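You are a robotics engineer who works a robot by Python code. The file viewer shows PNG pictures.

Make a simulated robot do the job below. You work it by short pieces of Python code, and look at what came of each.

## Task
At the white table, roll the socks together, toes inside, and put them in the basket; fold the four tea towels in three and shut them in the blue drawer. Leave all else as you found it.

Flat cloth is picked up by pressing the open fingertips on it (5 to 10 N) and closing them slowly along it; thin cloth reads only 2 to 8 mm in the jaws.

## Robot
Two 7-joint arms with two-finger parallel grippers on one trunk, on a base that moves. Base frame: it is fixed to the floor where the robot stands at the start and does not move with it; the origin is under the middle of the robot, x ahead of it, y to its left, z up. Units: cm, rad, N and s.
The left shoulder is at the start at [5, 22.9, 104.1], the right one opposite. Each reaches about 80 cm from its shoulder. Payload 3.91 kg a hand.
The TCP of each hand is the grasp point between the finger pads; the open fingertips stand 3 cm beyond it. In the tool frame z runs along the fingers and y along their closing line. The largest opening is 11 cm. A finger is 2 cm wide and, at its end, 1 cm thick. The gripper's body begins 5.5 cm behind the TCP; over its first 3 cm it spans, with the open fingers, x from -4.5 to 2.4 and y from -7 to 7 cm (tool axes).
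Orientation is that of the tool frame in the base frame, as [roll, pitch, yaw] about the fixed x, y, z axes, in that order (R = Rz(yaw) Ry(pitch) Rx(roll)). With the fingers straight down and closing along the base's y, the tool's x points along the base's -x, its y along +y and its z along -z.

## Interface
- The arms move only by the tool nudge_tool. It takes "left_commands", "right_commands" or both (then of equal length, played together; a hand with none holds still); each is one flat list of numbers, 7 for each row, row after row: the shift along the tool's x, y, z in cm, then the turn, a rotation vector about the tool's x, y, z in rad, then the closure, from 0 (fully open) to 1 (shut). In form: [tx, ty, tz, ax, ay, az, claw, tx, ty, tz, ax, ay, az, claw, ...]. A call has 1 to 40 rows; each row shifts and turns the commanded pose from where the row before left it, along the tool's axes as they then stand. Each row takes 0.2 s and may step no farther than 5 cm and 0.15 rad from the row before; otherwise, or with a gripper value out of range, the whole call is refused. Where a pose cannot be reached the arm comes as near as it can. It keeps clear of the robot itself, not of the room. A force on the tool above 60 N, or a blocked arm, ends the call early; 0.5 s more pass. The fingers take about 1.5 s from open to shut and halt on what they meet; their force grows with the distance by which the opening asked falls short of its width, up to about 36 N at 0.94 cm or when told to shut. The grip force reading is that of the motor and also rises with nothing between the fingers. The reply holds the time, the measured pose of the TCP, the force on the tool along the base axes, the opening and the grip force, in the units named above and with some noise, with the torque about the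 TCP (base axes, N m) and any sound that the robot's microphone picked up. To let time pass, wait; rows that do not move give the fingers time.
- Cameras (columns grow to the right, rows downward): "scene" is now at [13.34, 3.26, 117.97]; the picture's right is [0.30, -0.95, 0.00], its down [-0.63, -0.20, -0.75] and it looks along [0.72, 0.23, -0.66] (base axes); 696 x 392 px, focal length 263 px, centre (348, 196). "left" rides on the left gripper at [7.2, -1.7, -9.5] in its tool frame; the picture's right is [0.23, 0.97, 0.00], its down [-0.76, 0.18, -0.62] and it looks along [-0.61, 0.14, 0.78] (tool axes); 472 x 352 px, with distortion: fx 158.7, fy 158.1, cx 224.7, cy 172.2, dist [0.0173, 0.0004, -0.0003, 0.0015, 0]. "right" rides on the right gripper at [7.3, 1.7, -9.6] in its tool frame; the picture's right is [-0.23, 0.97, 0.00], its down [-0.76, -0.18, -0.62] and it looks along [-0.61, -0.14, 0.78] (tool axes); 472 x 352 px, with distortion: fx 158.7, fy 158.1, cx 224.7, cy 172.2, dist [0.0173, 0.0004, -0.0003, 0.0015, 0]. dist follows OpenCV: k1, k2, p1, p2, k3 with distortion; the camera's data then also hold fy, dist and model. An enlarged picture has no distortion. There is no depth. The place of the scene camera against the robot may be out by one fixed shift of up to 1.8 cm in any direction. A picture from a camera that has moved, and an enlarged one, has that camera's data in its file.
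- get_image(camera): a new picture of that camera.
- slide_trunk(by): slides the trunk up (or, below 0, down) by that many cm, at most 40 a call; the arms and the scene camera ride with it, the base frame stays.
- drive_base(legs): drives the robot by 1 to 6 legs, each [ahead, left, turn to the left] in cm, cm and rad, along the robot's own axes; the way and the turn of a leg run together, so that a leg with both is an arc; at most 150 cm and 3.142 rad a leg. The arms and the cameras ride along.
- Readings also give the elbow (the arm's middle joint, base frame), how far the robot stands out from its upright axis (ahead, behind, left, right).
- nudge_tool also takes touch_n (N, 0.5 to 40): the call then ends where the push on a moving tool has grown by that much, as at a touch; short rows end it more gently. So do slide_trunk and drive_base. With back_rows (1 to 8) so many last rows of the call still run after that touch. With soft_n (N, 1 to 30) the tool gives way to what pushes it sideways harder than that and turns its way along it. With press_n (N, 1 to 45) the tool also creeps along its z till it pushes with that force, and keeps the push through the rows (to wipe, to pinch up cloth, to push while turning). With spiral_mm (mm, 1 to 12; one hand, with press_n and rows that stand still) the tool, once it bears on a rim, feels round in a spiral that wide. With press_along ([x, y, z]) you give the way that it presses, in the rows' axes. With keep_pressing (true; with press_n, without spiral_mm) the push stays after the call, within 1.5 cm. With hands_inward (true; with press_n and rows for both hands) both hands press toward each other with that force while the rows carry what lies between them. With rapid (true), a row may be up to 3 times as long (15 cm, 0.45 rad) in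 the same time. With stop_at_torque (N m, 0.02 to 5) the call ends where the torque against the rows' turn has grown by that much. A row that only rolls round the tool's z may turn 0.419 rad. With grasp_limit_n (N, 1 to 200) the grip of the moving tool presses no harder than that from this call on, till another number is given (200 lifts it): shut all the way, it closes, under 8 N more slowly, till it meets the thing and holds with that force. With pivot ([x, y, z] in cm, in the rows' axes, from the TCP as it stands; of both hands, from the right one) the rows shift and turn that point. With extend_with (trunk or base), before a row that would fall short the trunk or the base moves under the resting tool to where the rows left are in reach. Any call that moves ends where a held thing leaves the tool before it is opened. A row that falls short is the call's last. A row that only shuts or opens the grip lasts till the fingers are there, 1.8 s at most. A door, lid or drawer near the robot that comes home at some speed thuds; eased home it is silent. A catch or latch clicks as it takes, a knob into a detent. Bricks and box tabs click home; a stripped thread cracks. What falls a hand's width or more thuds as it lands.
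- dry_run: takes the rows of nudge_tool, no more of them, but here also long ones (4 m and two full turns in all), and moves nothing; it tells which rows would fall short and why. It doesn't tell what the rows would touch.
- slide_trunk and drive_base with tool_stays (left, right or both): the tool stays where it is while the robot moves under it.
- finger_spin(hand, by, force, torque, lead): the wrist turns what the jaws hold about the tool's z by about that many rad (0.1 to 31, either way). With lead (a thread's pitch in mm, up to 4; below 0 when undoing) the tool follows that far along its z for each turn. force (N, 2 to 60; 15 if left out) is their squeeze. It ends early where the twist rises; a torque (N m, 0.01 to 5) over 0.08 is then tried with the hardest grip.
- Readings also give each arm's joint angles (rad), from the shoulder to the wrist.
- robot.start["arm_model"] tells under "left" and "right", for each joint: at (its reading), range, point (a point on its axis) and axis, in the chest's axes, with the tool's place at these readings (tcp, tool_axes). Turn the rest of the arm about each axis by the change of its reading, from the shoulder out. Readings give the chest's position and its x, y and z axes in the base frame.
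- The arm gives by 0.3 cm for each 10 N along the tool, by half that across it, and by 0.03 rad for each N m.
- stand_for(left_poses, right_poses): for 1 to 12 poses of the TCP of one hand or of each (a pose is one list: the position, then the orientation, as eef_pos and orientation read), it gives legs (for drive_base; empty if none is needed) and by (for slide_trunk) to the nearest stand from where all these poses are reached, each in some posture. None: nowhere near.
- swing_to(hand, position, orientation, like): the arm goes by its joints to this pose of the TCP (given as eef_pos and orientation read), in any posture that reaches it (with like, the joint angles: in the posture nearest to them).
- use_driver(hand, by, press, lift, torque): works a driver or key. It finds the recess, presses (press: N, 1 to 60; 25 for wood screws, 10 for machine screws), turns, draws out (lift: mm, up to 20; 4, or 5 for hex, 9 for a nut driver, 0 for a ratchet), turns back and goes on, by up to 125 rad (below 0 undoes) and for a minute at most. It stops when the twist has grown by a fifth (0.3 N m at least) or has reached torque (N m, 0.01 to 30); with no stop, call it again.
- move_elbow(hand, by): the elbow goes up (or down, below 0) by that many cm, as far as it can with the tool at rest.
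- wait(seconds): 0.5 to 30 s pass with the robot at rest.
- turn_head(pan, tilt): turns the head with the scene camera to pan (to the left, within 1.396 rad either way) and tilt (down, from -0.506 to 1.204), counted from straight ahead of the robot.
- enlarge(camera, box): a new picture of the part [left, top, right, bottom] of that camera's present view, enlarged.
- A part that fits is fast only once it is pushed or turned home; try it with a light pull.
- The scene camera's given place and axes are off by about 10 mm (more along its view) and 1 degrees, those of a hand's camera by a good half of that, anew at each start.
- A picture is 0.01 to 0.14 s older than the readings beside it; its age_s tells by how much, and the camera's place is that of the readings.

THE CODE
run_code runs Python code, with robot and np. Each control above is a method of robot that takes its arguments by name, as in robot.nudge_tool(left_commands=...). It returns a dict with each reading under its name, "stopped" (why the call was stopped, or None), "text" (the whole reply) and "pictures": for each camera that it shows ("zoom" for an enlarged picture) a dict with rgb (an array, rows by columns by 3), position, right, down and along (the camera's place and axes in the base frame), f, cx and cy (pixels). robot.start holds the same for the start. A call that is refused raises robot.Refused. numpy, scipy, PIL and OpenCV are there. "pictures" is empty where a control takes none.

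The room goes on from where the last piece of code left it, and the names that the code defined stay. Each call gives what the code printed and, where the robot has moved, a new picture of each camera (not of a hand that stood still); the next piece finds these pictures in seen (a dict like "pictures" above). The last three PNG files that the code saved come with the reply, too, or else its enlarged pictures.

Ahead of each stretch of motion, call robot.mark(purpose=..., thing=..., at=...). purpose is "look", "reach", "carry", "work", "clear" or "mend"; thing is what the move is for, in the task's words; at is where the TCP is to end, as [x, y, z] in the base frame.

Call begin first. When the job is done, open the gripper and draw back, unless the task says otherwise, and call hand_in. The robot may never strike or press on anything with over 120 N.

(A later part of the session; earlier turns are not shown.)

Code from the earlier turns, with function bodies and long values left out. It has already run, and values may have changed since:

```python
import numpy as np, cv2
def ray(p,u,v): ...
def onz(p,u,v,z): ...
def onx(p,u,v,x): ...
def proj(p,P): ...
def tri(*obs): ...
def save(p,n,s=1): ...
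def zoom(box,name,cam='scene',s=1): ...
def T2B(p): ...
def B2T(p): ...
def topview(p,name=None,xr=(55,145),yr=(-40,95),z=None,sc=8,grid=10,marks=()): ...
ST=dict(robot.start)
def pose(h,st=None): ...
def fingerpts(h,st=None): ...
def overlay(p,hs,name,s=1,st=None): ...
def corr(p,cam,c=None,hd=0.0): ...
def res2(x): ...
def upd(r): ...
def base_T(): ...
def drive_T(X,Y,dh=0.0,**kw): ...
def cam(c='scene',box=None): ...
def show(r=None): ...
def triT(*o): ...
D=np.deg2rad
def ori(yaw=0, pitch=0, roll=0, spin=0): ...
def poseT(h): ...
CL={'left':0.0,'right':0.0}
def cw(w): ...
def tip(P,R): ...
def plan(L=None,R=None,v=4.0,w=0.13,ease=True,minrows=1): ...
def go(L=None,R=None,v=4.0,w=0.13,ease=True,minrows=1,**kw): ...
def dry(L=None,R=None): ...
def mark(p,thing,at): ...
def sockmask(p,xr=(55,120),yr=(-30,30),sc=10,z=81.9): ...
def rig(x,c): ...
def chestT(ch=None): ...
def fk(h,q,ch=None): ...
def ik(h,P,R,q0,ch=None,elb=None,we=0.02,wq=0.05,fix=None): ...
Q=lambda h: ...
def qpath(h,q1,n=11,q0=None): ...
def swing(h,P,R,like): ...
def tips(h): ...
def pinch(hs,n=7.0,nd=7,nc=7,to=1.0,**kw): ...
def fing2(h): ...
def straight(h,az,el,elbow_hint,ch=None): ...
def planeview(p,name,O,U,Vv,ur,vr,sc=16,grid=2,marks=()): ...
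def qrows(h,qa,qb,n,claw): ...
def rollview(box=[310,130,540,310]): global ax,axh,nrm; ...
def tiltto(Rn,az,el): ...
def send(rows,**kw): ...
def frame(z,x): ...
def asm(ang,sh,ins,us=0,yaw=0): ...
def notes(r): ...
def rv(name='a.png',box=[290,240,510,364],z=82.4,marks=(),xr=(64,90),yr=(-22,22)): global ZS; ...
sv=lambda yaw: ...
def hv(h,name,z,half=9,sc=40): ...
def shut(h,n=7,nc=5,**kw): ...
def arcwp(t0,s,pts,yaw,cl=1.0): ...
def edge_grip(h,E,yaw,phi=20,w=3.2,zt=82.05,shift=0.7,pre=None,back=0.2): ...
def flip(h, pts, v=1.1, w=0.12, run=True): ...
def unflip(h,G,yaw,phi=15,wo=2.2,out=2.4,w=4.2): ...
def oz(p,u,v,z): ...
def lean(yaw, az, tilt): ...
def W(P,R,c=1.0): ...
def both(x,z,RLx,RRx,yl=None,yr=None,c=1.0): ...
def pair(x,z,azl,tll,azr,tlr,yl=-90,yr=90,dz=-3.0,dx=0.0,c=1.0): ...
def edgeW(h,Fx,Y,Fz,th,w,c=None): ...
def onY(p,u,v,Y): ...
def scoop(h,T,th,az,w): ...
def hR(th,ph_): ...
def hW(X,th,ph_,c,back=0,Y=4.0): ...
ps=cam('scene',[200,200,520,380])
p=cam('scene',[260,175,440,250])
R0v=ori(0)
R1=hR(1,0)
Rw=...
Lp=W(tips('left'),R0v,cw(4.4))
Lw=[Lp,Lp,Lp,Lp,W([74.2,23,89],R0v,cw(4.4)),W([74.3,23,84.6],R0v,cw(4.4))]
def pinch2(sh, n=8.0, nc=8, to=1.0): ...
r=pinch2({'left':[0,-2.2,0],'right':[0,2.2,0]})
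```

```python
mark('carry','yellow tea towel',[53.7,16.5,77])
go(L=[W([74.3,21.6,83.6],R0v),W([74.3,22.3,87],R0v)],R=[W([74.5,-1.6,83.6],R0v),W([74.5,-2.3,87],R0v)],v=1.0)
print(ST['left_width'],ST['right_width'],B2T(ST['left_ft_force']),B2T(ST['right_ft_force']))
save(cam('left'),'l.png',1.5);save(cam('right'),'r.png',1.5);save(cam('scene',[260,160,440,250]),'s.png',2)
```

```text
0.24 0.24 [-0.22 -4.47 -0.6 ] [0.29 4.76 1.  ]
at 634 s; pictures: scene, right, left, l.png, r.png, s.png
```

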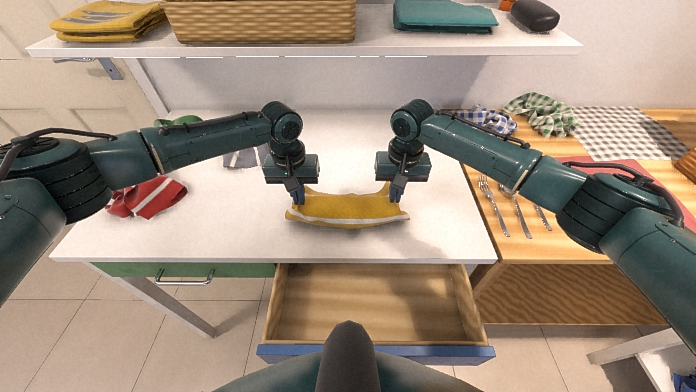

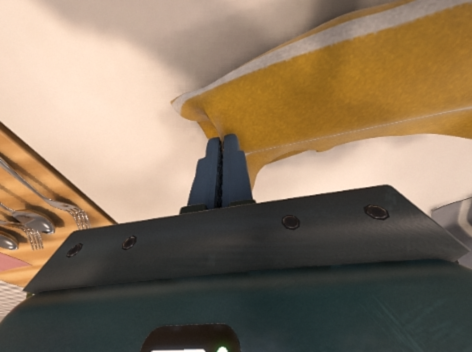

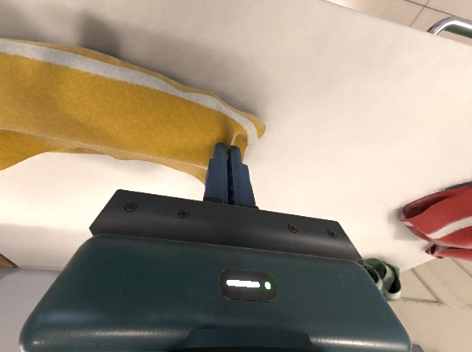

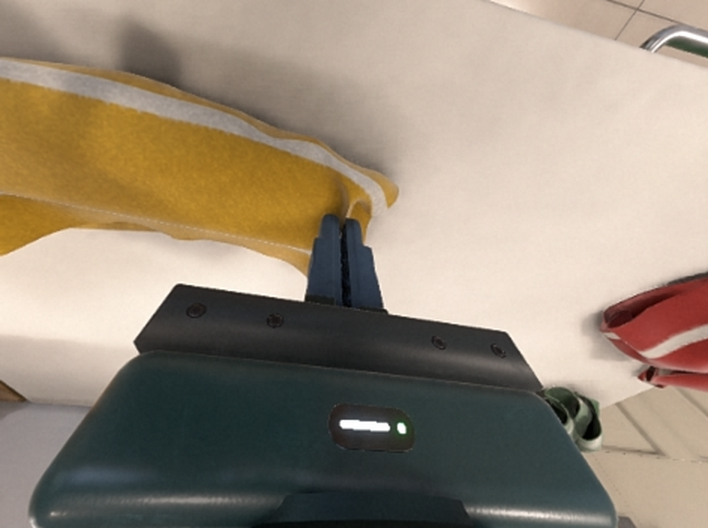

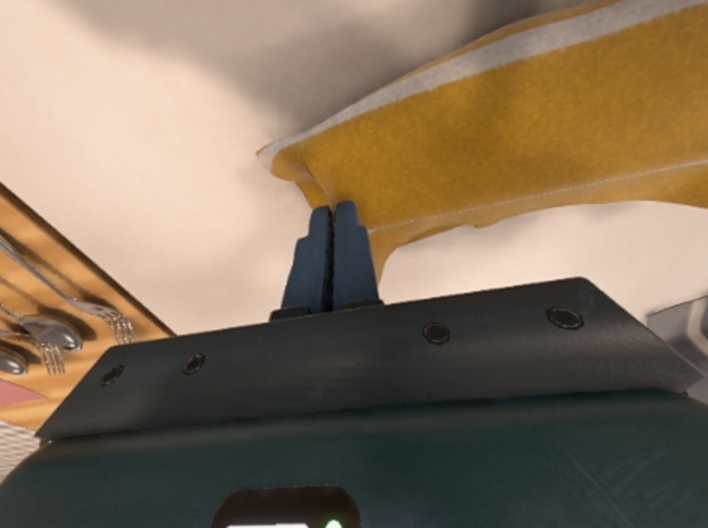

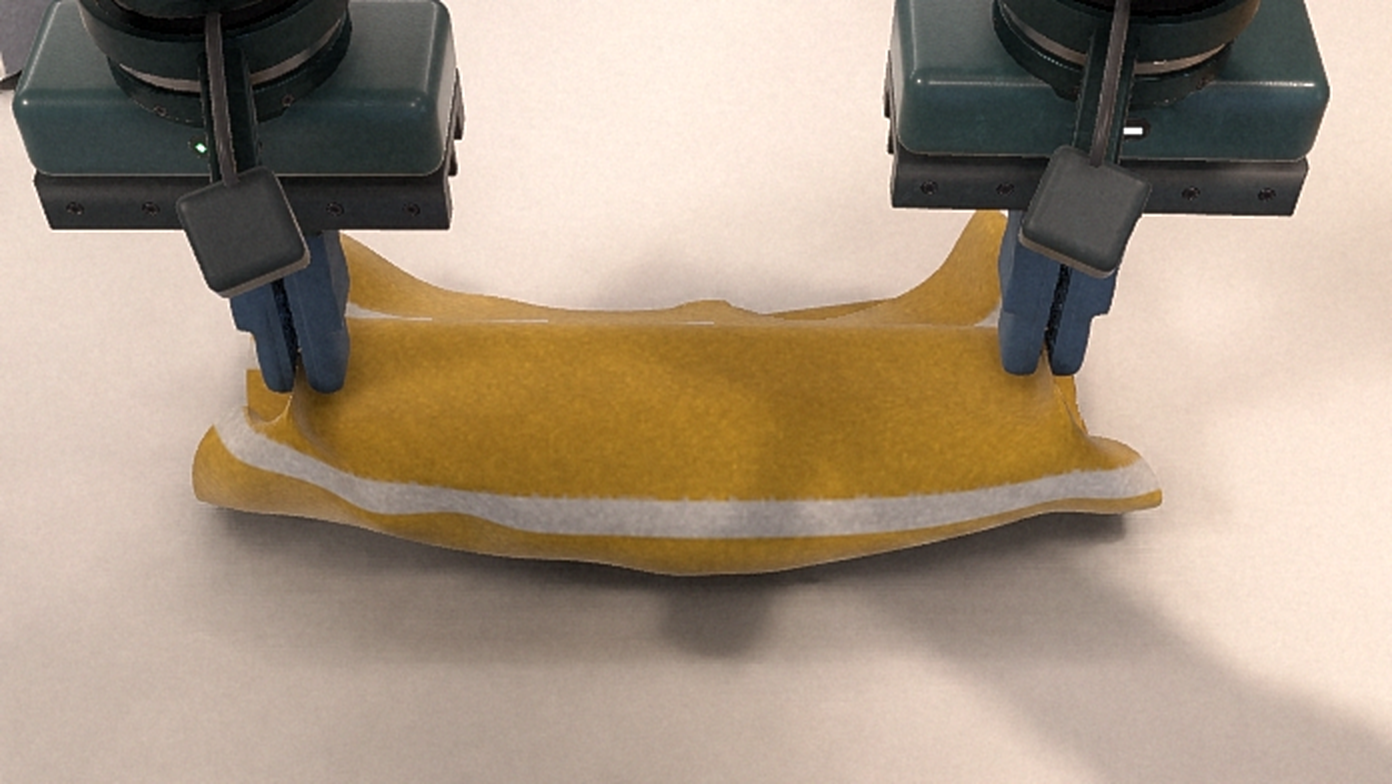

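```python
mark('mend','yellow tea towel',[73.5,24.3,85.3])
go(L=[W([73.4,22.1,85],R0v),W([73.6,22.1,83.0],R0v)],R=[W([73.6,-2.1,85],R0v),W([73.8,-2.1,83.0],R0v)],v=1.2)
pinch(['left','right'],n=4,nd=5,nc=0)
r=pinch2({'left':[0,2.0,0],'right':[0,-2.0,0]},n=4,nc=7,to=cw(4.2));print(r['stopped'])
save(cam('left'),'l.png',1.5);save(cam('right'),'r.png',1.5);save(cam('scene',[260,160,440,250]),'s.png',2)
```

```text
down left [73.64 22.07 82.27] [-0.38 -5.15  0.7 ]
down right [73.77 -2.08 82.77] [0.69 5.59 1.6 ]
shut left [73.68 24.26 82.21] [ 0.25 -3.34  4.1 ] 4.18 0.1
shut right [73.84 -4.35 82.36] [0.1  2.65 3.6 ] 4.27 1.3
None
at 638 s; pictures: scene, right, left, l.png, r.png, s.png
```

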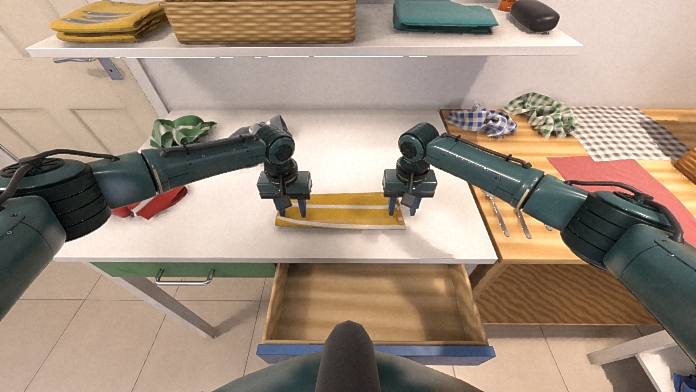

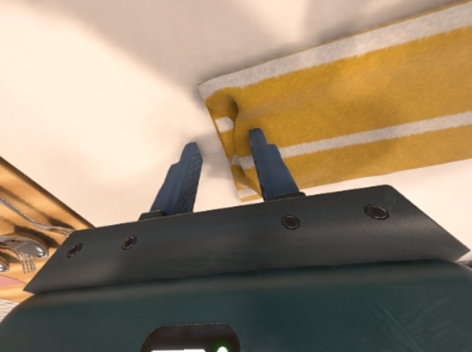

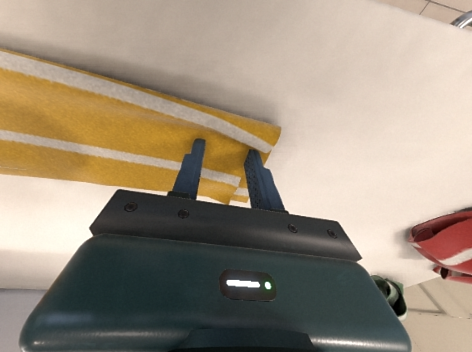

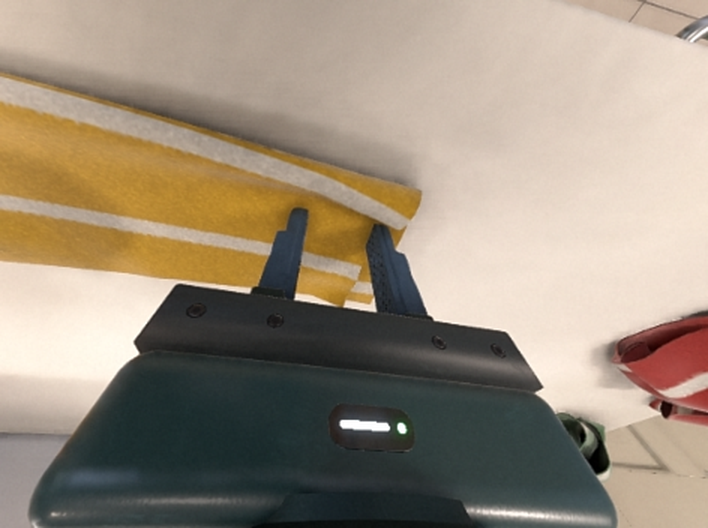

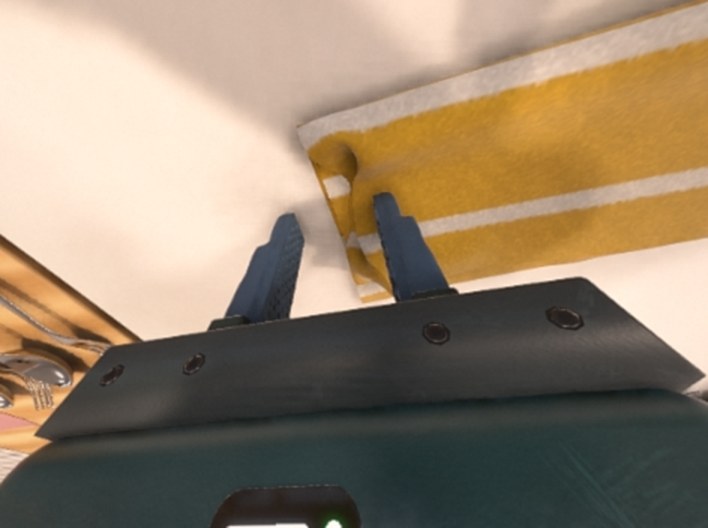

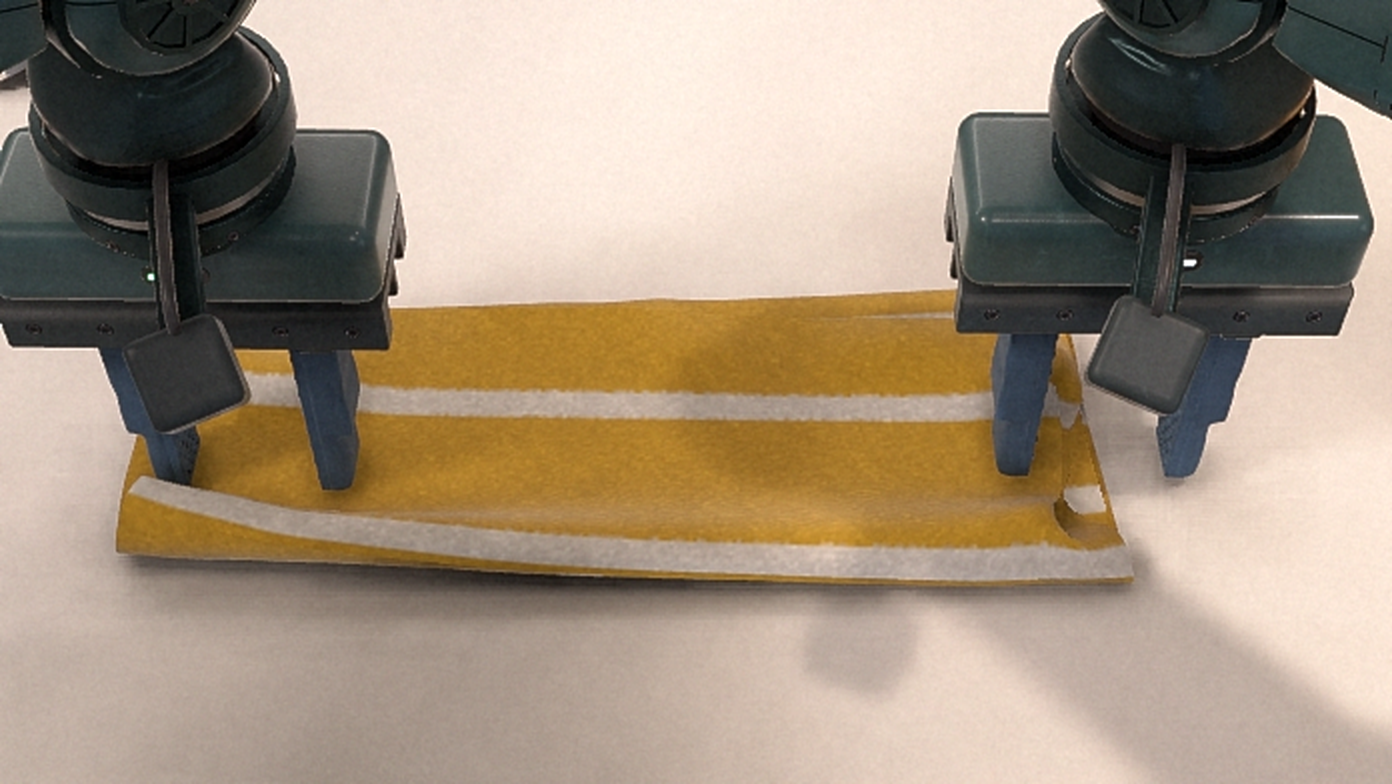

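```python
p=cam('scene',[260,170,440,260]);topview(p,'t0.png',xr=(60,86),yr=(-10,32),z=82.4,sc=24,grid=2)
def slide(hs,d,n=4,step=0.8):
    k=int(np.ceil(np.linalg.norm(d)/step));R=poseT(hs[0])[1];pa=[float(z) for z in R.T@np.array([0,0,-1.])]
    return send({h:np.array([np.r_[poseT(h)[1].T@np.array(d,float)/k,0,0,0,CL[h]]]*k) for h in hs},press_n=n,press_along=pa)
mark('carry','yellow tea towel',[63.6,17,85.3])
r=slide(['left','right'],[-9.8,-7.3,0]);print(r['stopped'],tips('left'),tips('right'))
p=cam('scene',[270,200,470,300]);save(p,'s.png',2);topview(p,'t.png',xr=(52,78),yr=(-16,26),z=82.4,sc=24,grid=2)
```

```text
None [63.98 17.08 82.12] [ 64.09 -11.58  82.43]
at 642 s; pictures: scene, right, left, t0.png, s.png, t.png
```

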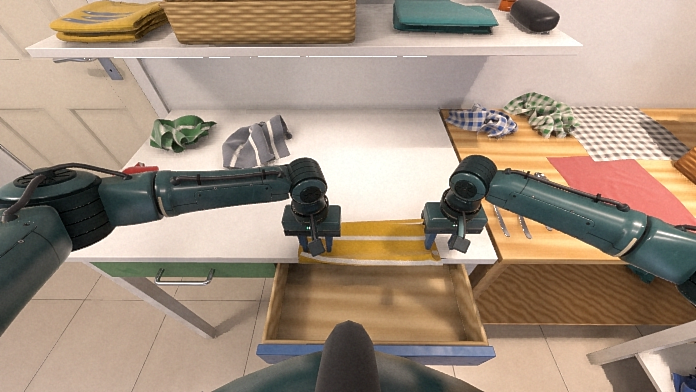

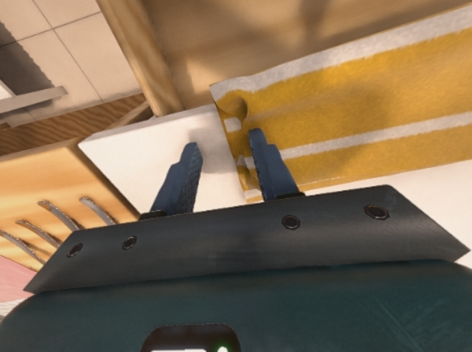

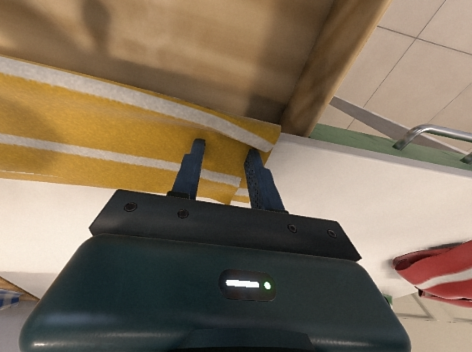

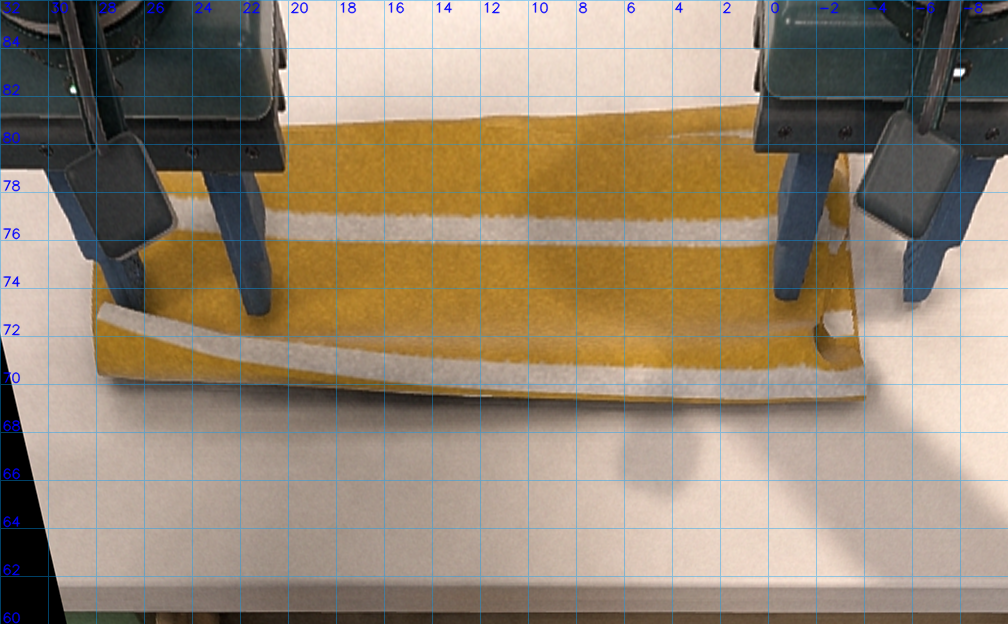

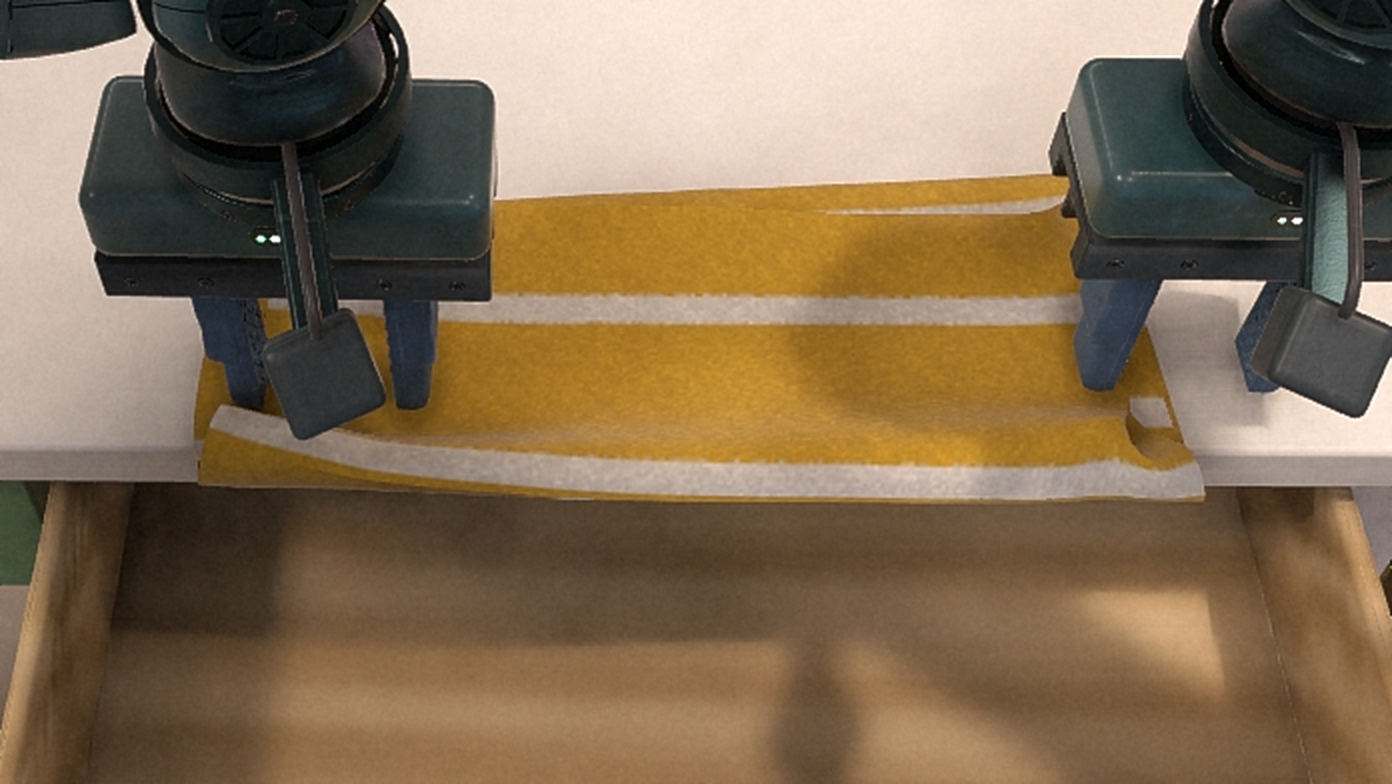

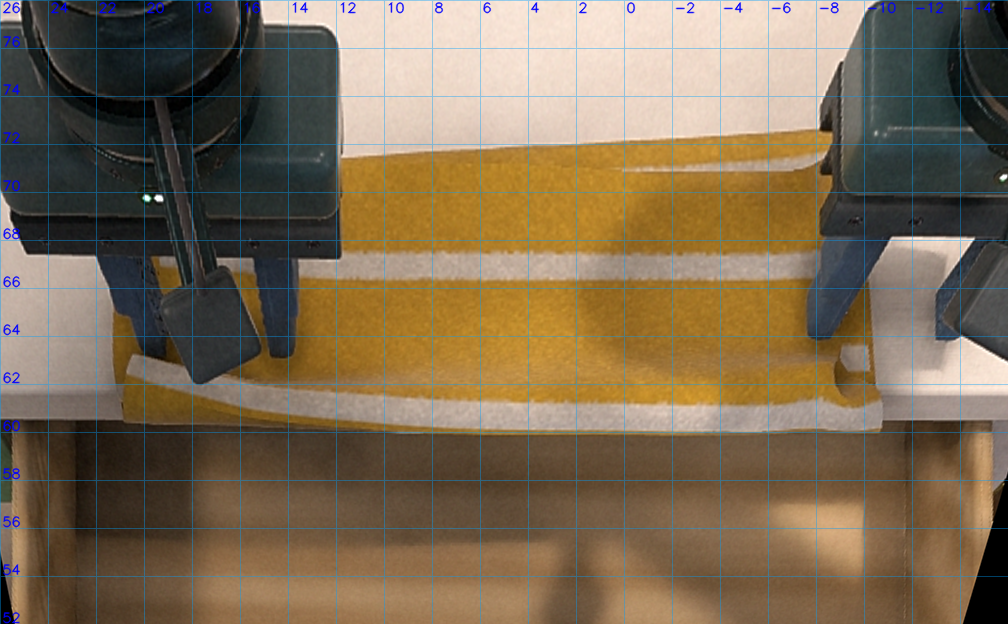

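```python
r=slide(['left','right'],[-1.1,0,0],step=0.55)
tl,tr=tips('left'),tips('right')
mark('reach','yellow tea towel',[55,17.5,86])
Lw=[W(tl+[0,0,4],R0v,cw(4.2)),W([59,17.5,88],lean(-45,0,20),cw(4.5)),edgeW('left',58.3,17.7,86,52,5.0)]
Rw=[W(tr+[0,0,4],R0v,cw(4.2)),W([59,-9,88],lean(45,0,20),cw(4.5)),edgeW('right',58.0,-7.6,86,52,5.0)]
r=dry(L=Lw,R=Rw)
if 'every row' in r['text']: go(L=Lw,R=Rw,v=3)
pl=cam('left');pr=cam('right');save(pl,'l.png',2);save(pr,'r.png',2)
p=cam('scene',[270,200,470,300]);save(p,'s.png',2)
```

```text
every row is in reach
at 647 s; pictures: scene, right, left, l.png, r.png, s.png
```

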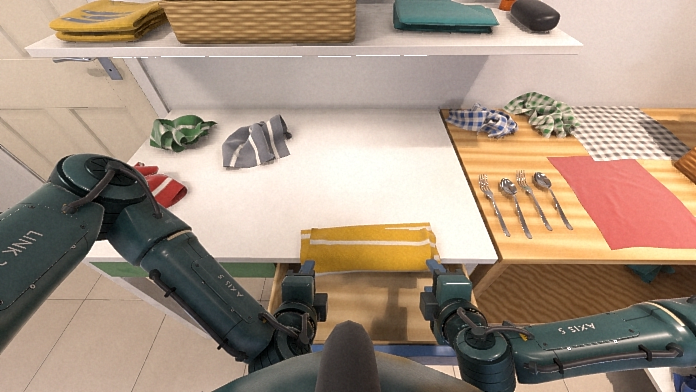

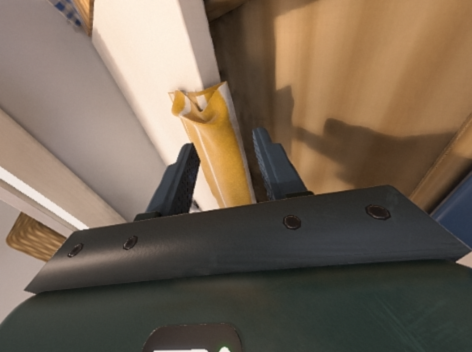

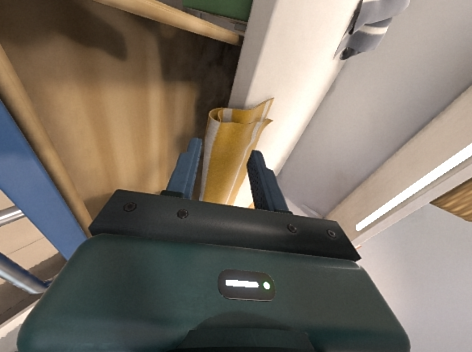

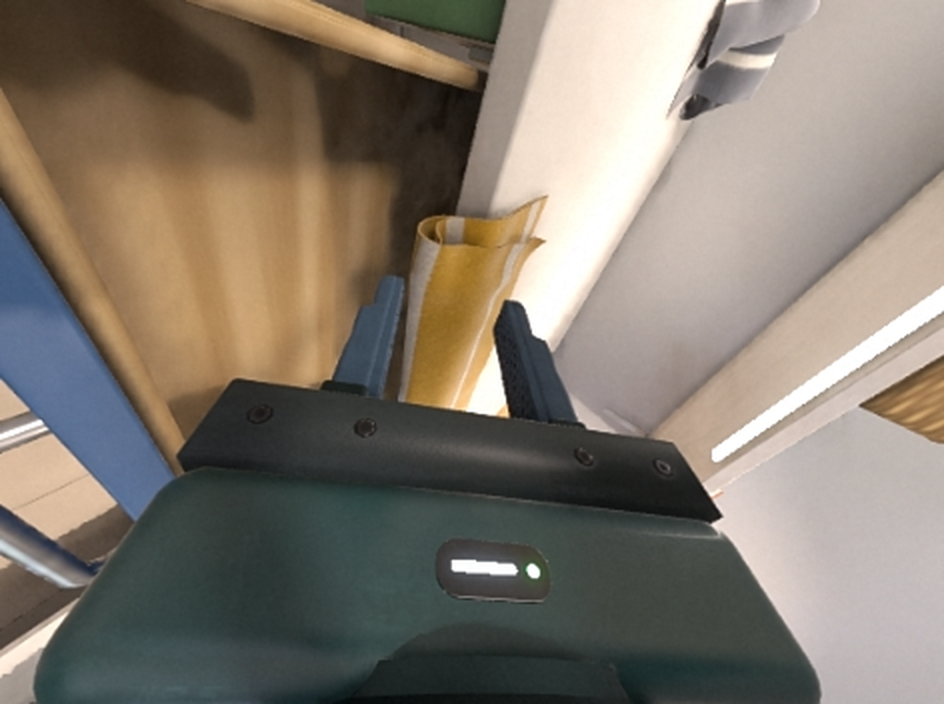

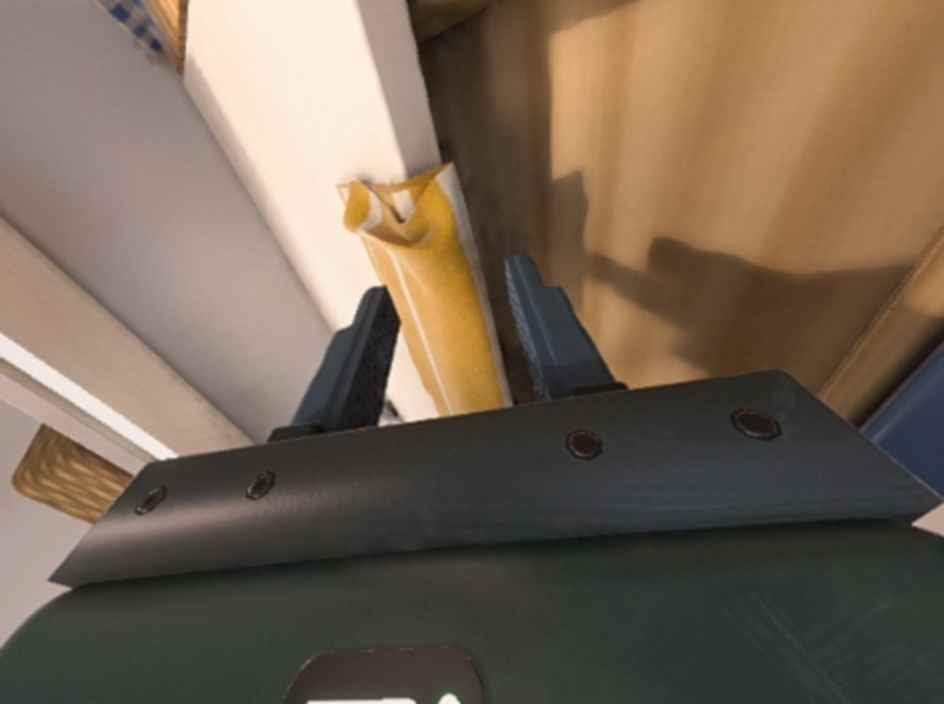

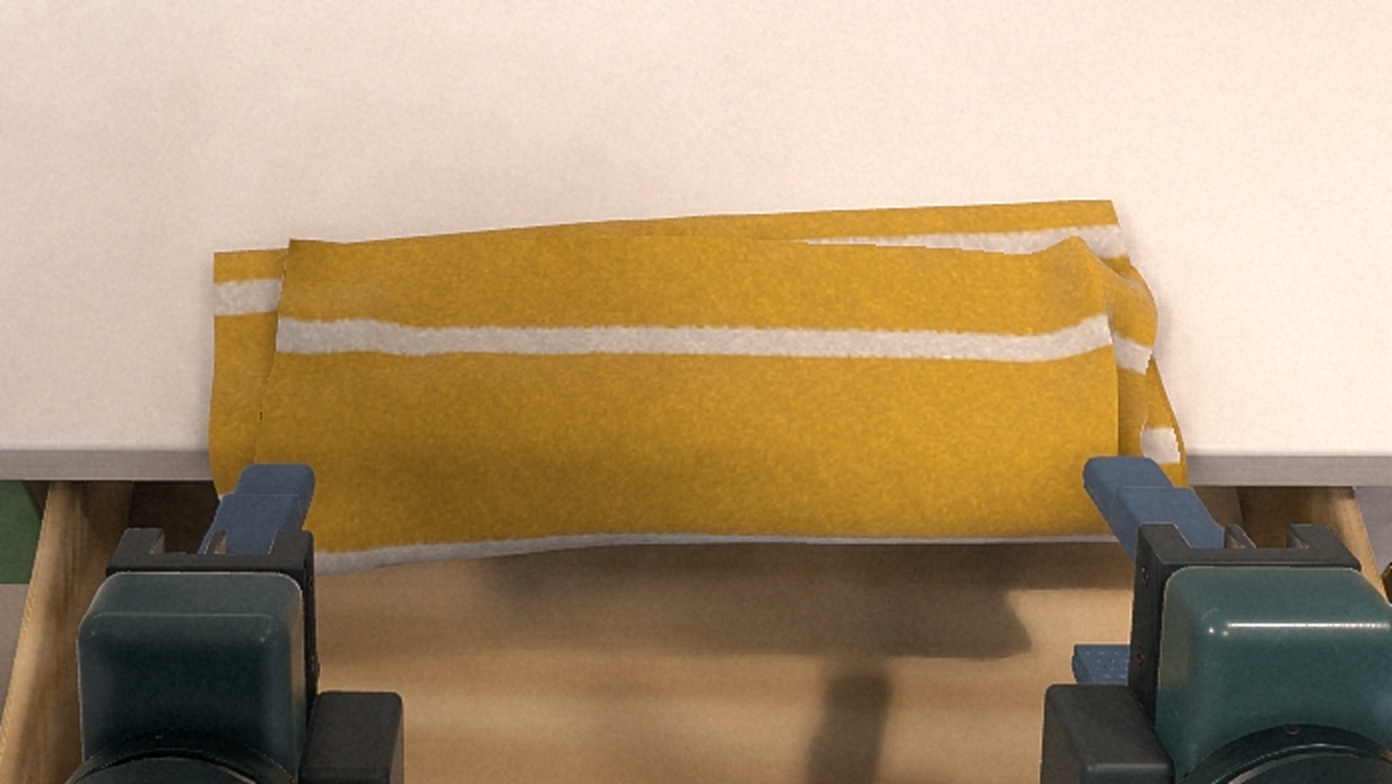

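```python
pl=cam('left',[190,85,290,160]);pr=cam('right',[155,65,255,140]);save(pl,'l.png',2);save(pr,'r.png',2)
def sideview(p,name,Y,xr=(52,72),zr=(74,90),sc=45,marks=()):
    xs=np.arange(xr[0],xr[1],1/sc);zs=np.arange(zr[1],zr[0],-1/sc)
    X,Z=np.meshgrid(xs,zs);P=T2B(np.stack([X.ravel(),np.full(X.size,Y),Z.ravel()],-1))
    uv=proj(p,P).astype(np.float32).reshape(X.shape+(2,))
    im=cv2.remap(np.ascontiguousarray(p['rgb']),uv[...,0],uv[...,1],cv2.INTER_CUBIC);ov=im.copy()
    for x in range(int(xr[0]),int(xr[1])+1): u=int((x-xr[0])*sc);cv2.line(ov,(u,0),(u,im.shape[0]),(0,160,255),1)
    for z in range(int(zr[0]),int(zr[1])+1): v=int((zr[1]-z)*sc);cv2.line(ov,(0,v),(im.shape[1],v),(0,160,255),1)
    im=cv2.addWeighted(im,0.7,ov,0.3,0)
    for x in range(int(xr[0]),int(xr[1])+1,2): cv2.putText(im,str(x),(int((x-xr[0])*sc)+2,12),0,0.45,(0,0,255),1,cv2.LINE_AA)
    for z in range(int(zr[0]),int(zr[1])+1,2): cv2.putText(im,str(z),(2,int((zr[1]-z)*sc)-2),0,0.45,(0,0,255),1,cv2.LINE_AA)
    if name: save(im,name)
    return im
a=sideview(cam('left'),None,21.2,xr=(54,68),zr=(76,88));b=sideview(cam('right'),None,-11.2,xr=(54,68),zr=(76,88))
save(np.hstack([a,b]),'sv.png')
```

```text
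at 647 s; pictures: l.png, r.png, sv.png
```

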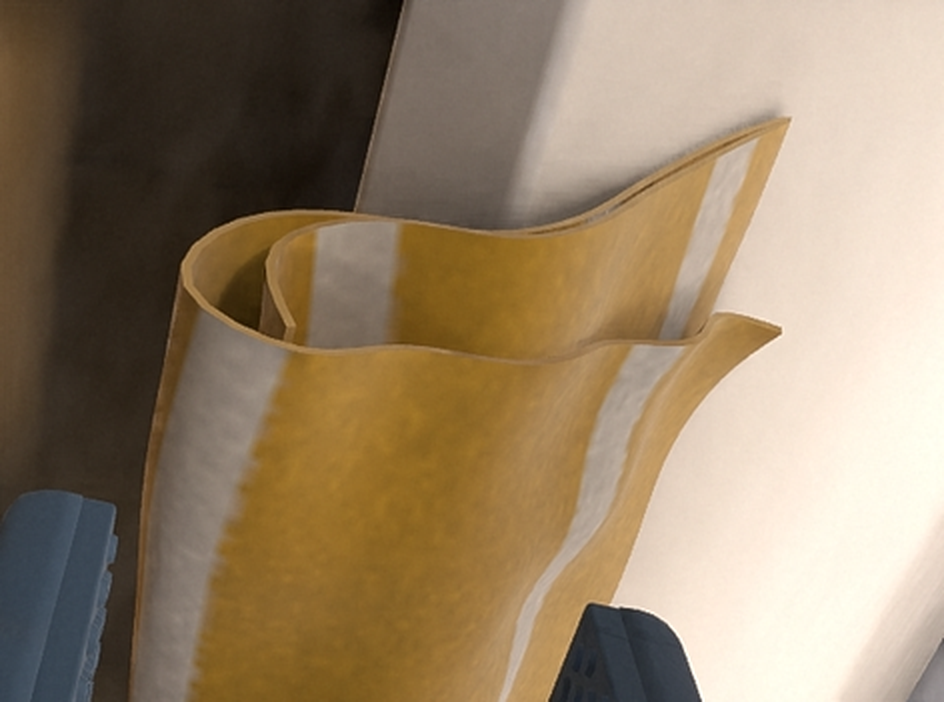

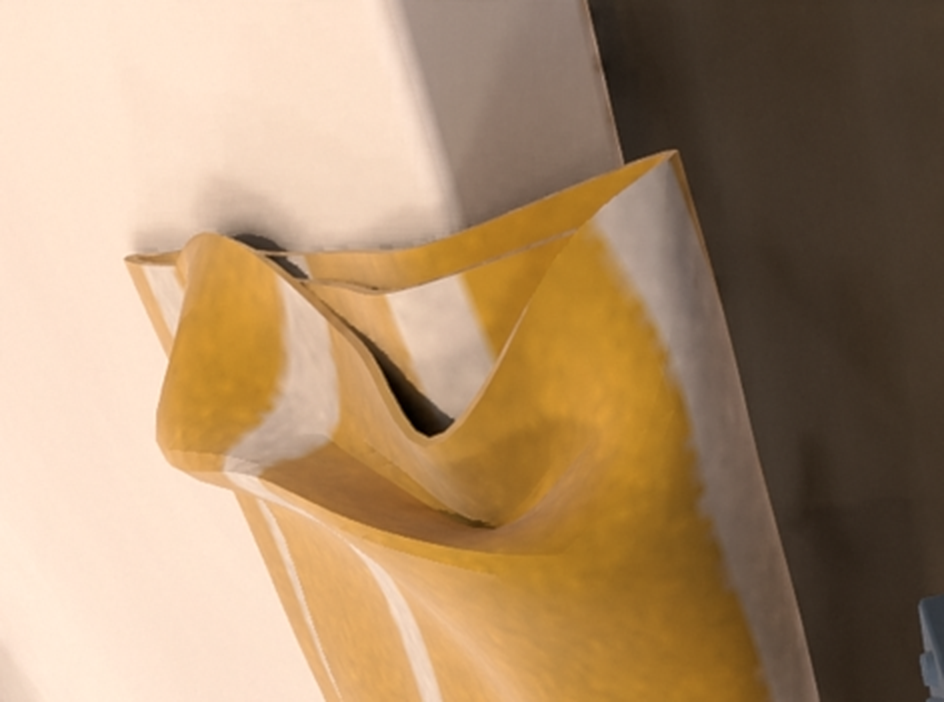

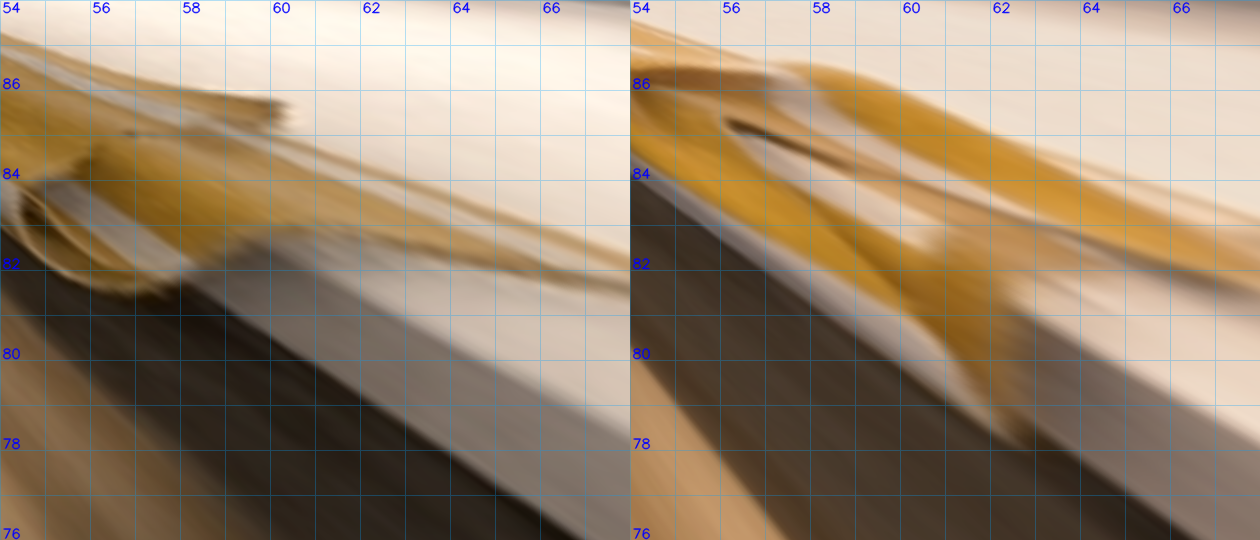

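```python
def lowW(h,X,Y,Z,th,w,c=None):
    R=lean(-90 if h=='left' else 90,0,th); n=np.array([np.cos(D(th)),0,np.sin(D(th))])
    return W(np.array([X,Y,Z])+n*w/2,R,cw(w) if c is None else c)
YL,YR=17.7,-7.7
Lw=[lowW('left',55.8,YL,79.2,54,7.3),lowW('left',59.2,YL,78.4,55,7.5),lowW('left',60.5,YL,81.7,55,6.5),lowW('left',60.6,YL,82.2,55,0.3,1.0)]
Rw=[lowW('right',55.8,YR,79.4,54,7.3),lowW('right',59.3,YR,78.8,55,7.5),lowW('right',60.3,YR,81.7,55,6.5),lowW('right',60.4,YR,82.2,55,0.3,1.0)]
r=dry(L=Lw,R=Rw)
if 'every row' in r['text']:
    mark('reach','yellow tea towel',[58.3,17.7,84])
    go(L=Lw[:3],R=Rw[:3],v=1.3)
    pl=cam('left');pr=cam('right');save(np.hstack([pl['rgb'],pr['rgb']]),'a.png',1.5)
    go(L=Lw[3:],R=Rw[3:],minrows=8,ease=False)
    upd(robot.wait(seconds=0.5))
print(ST['left_width'],ST['right_width'],ST['left_grasp_force'],ST['right_grasp_force'],B2T(ST['left_ft_force']),B2T(ST['right_ft_force']))
pl=cam('left',[170,85,310,190]);pr=cam('right',[145,65,285,170]);save(np.hstack([pl['rgb'],pr['rgb']]),'b.png',1.5)
p=cam('scene',[270,200,470,300]);save(p,'s.png',2)
```

```text
every row is in reach
0.41 0.55 25.3 26.9 [ 1.06  0.57 -0.1 ] [-0.21  0.87  5.3 ]
at 652 s; pictures: scene, right, left, a.png, b.png, s.png
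```

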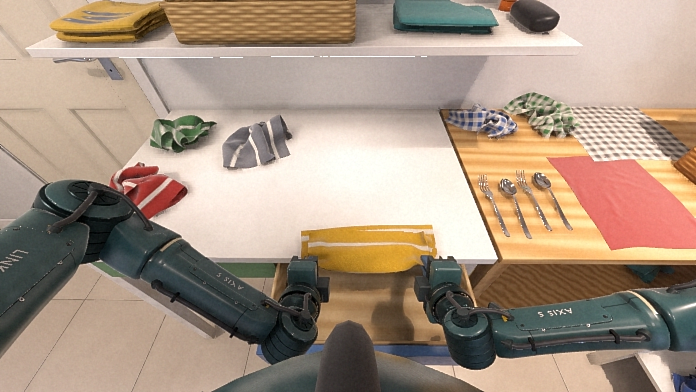

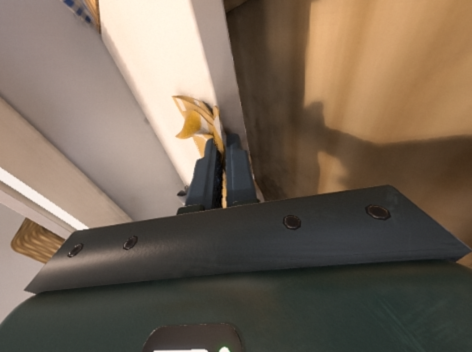

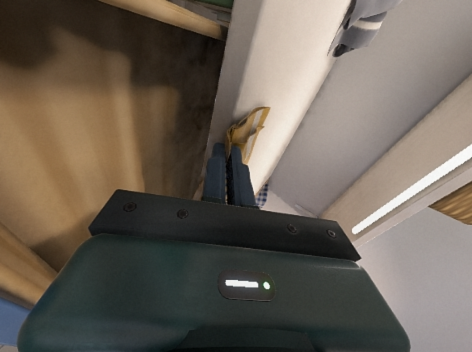

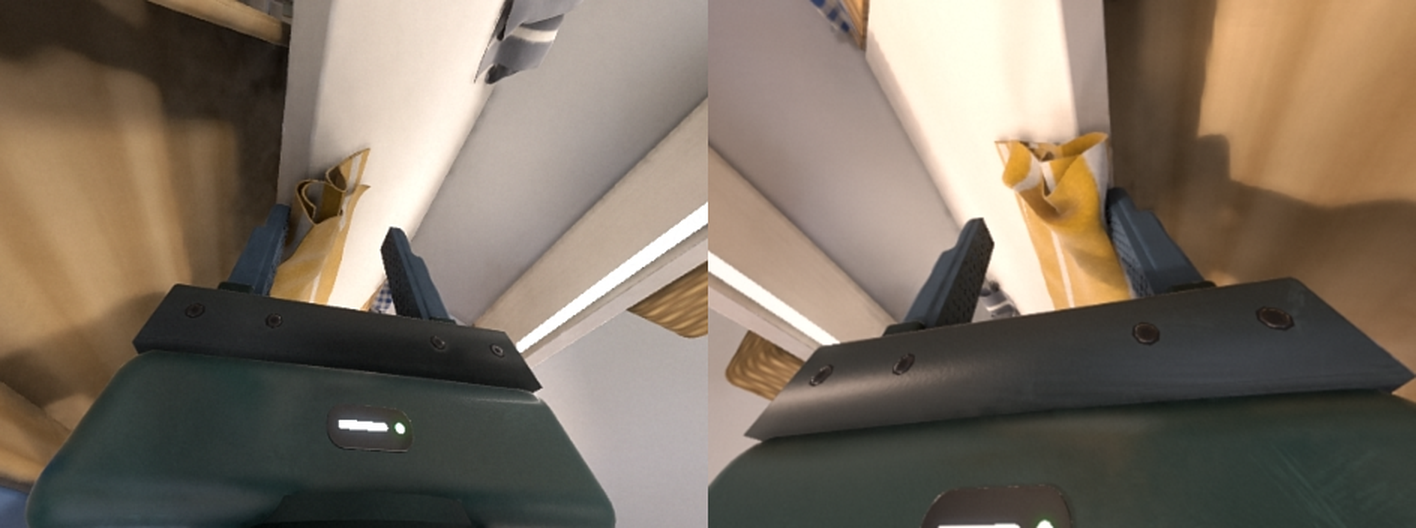

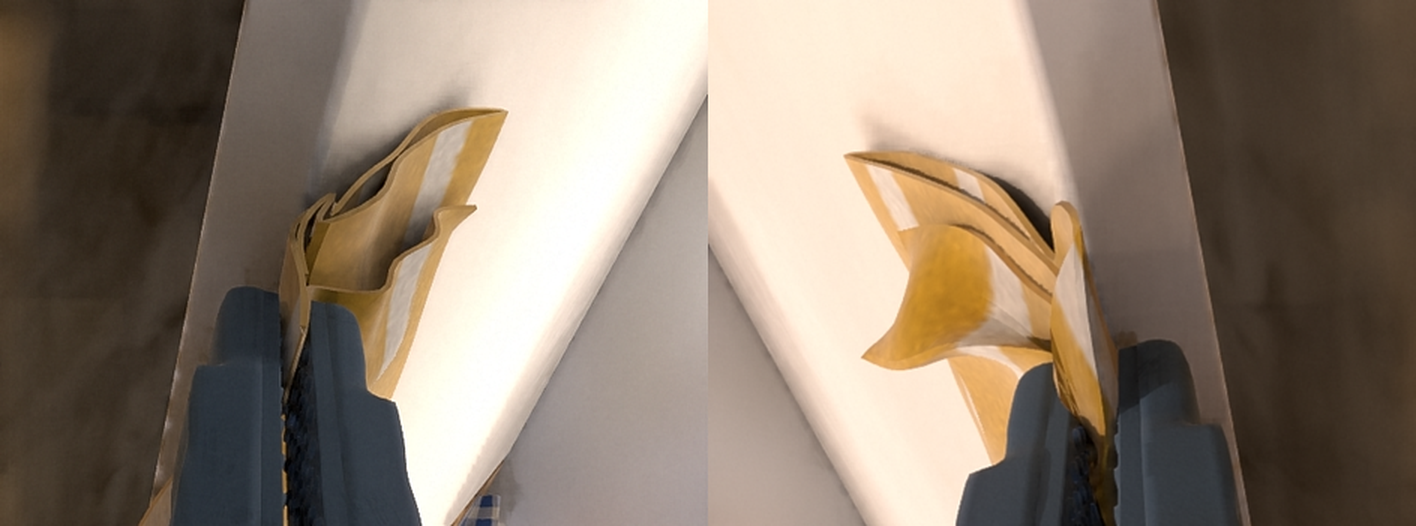

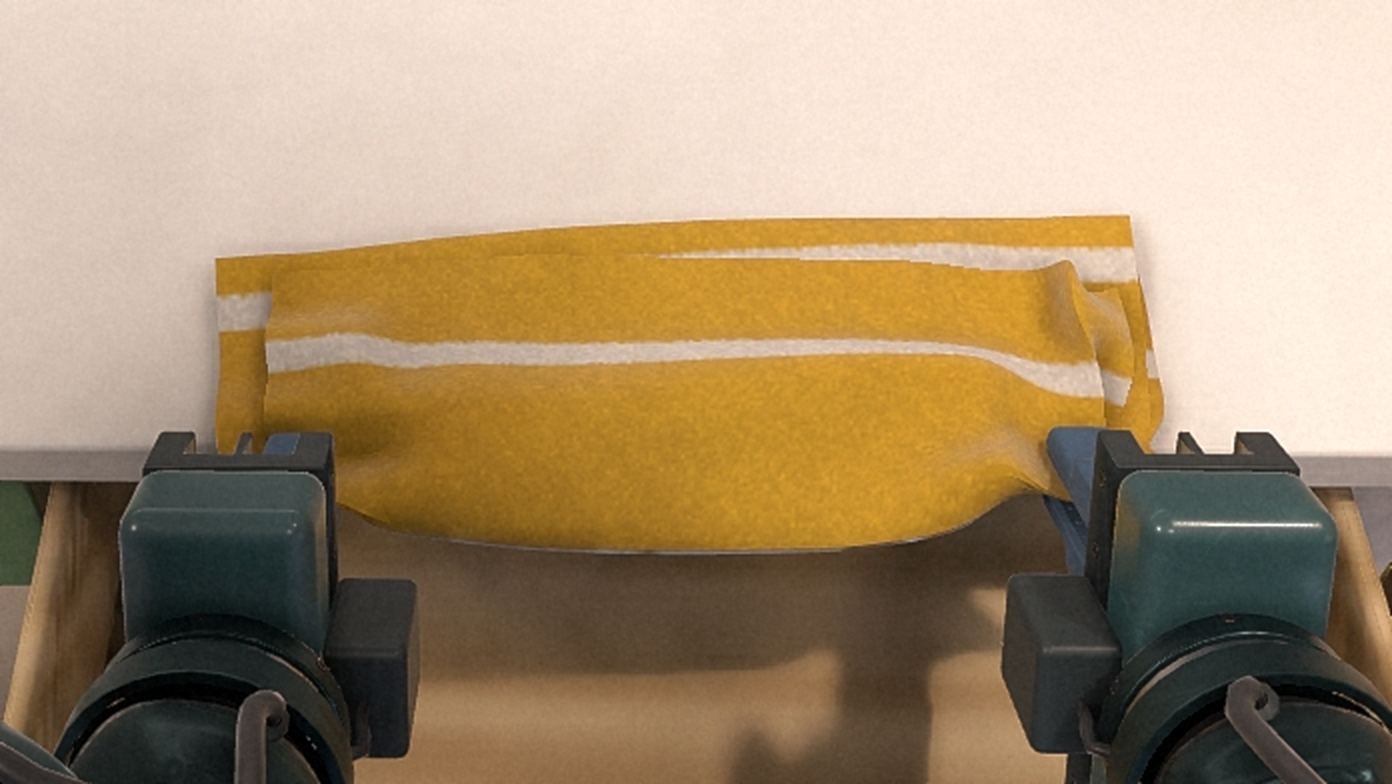

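```python
def LR(X,Z,th=0,yl=None,yr=None,c=1.0,dx=-0.3):
    return W([X,YL if yl is None else yl,Z],lean(-90,0,th),c),W([X+dx,YR if yr is None else yr,Z],lean(90,0,th),c)
def both(ws,**kw):
    Lw=[w[0] for w in ws];Rw=[w[1] for w in ws]
    r=dry(L=Lw,R=Rw)
    if 'every row' in r['text']: return go(L=Lw,R=Rw,**kw)
YL,YR=17.6,-8.3
mark('carry','yellow tea towel',[53,17.6,76])
both([LR(60.3,85,50,17.7,-7.9),LR(60.3,90,25),LR(59.0,93.5,5),LR(57.0,92,0)],v=1.8)
print(ST['left_width'],ST['right_width'],B2T(ST['left_ft_force']),B2T(ST['right_ft_force']))
pl=cam('left',[150,85,310,205]);pr=cam('right',[145,65,305,185]);save(np.hstack([pl['rgb'],pr['rgb']]),'b.png',1.5)
p=cam('scene',[260,220,480,340]);save(p,'s.png',2)
```

```text
every row is in reach
0.36 0.5 [ 0.09 -0.94 -0.6 ] [0.66 1.49 0.8 ]
at 655 s; pictures: scene, right, left, b.png, s.png
```

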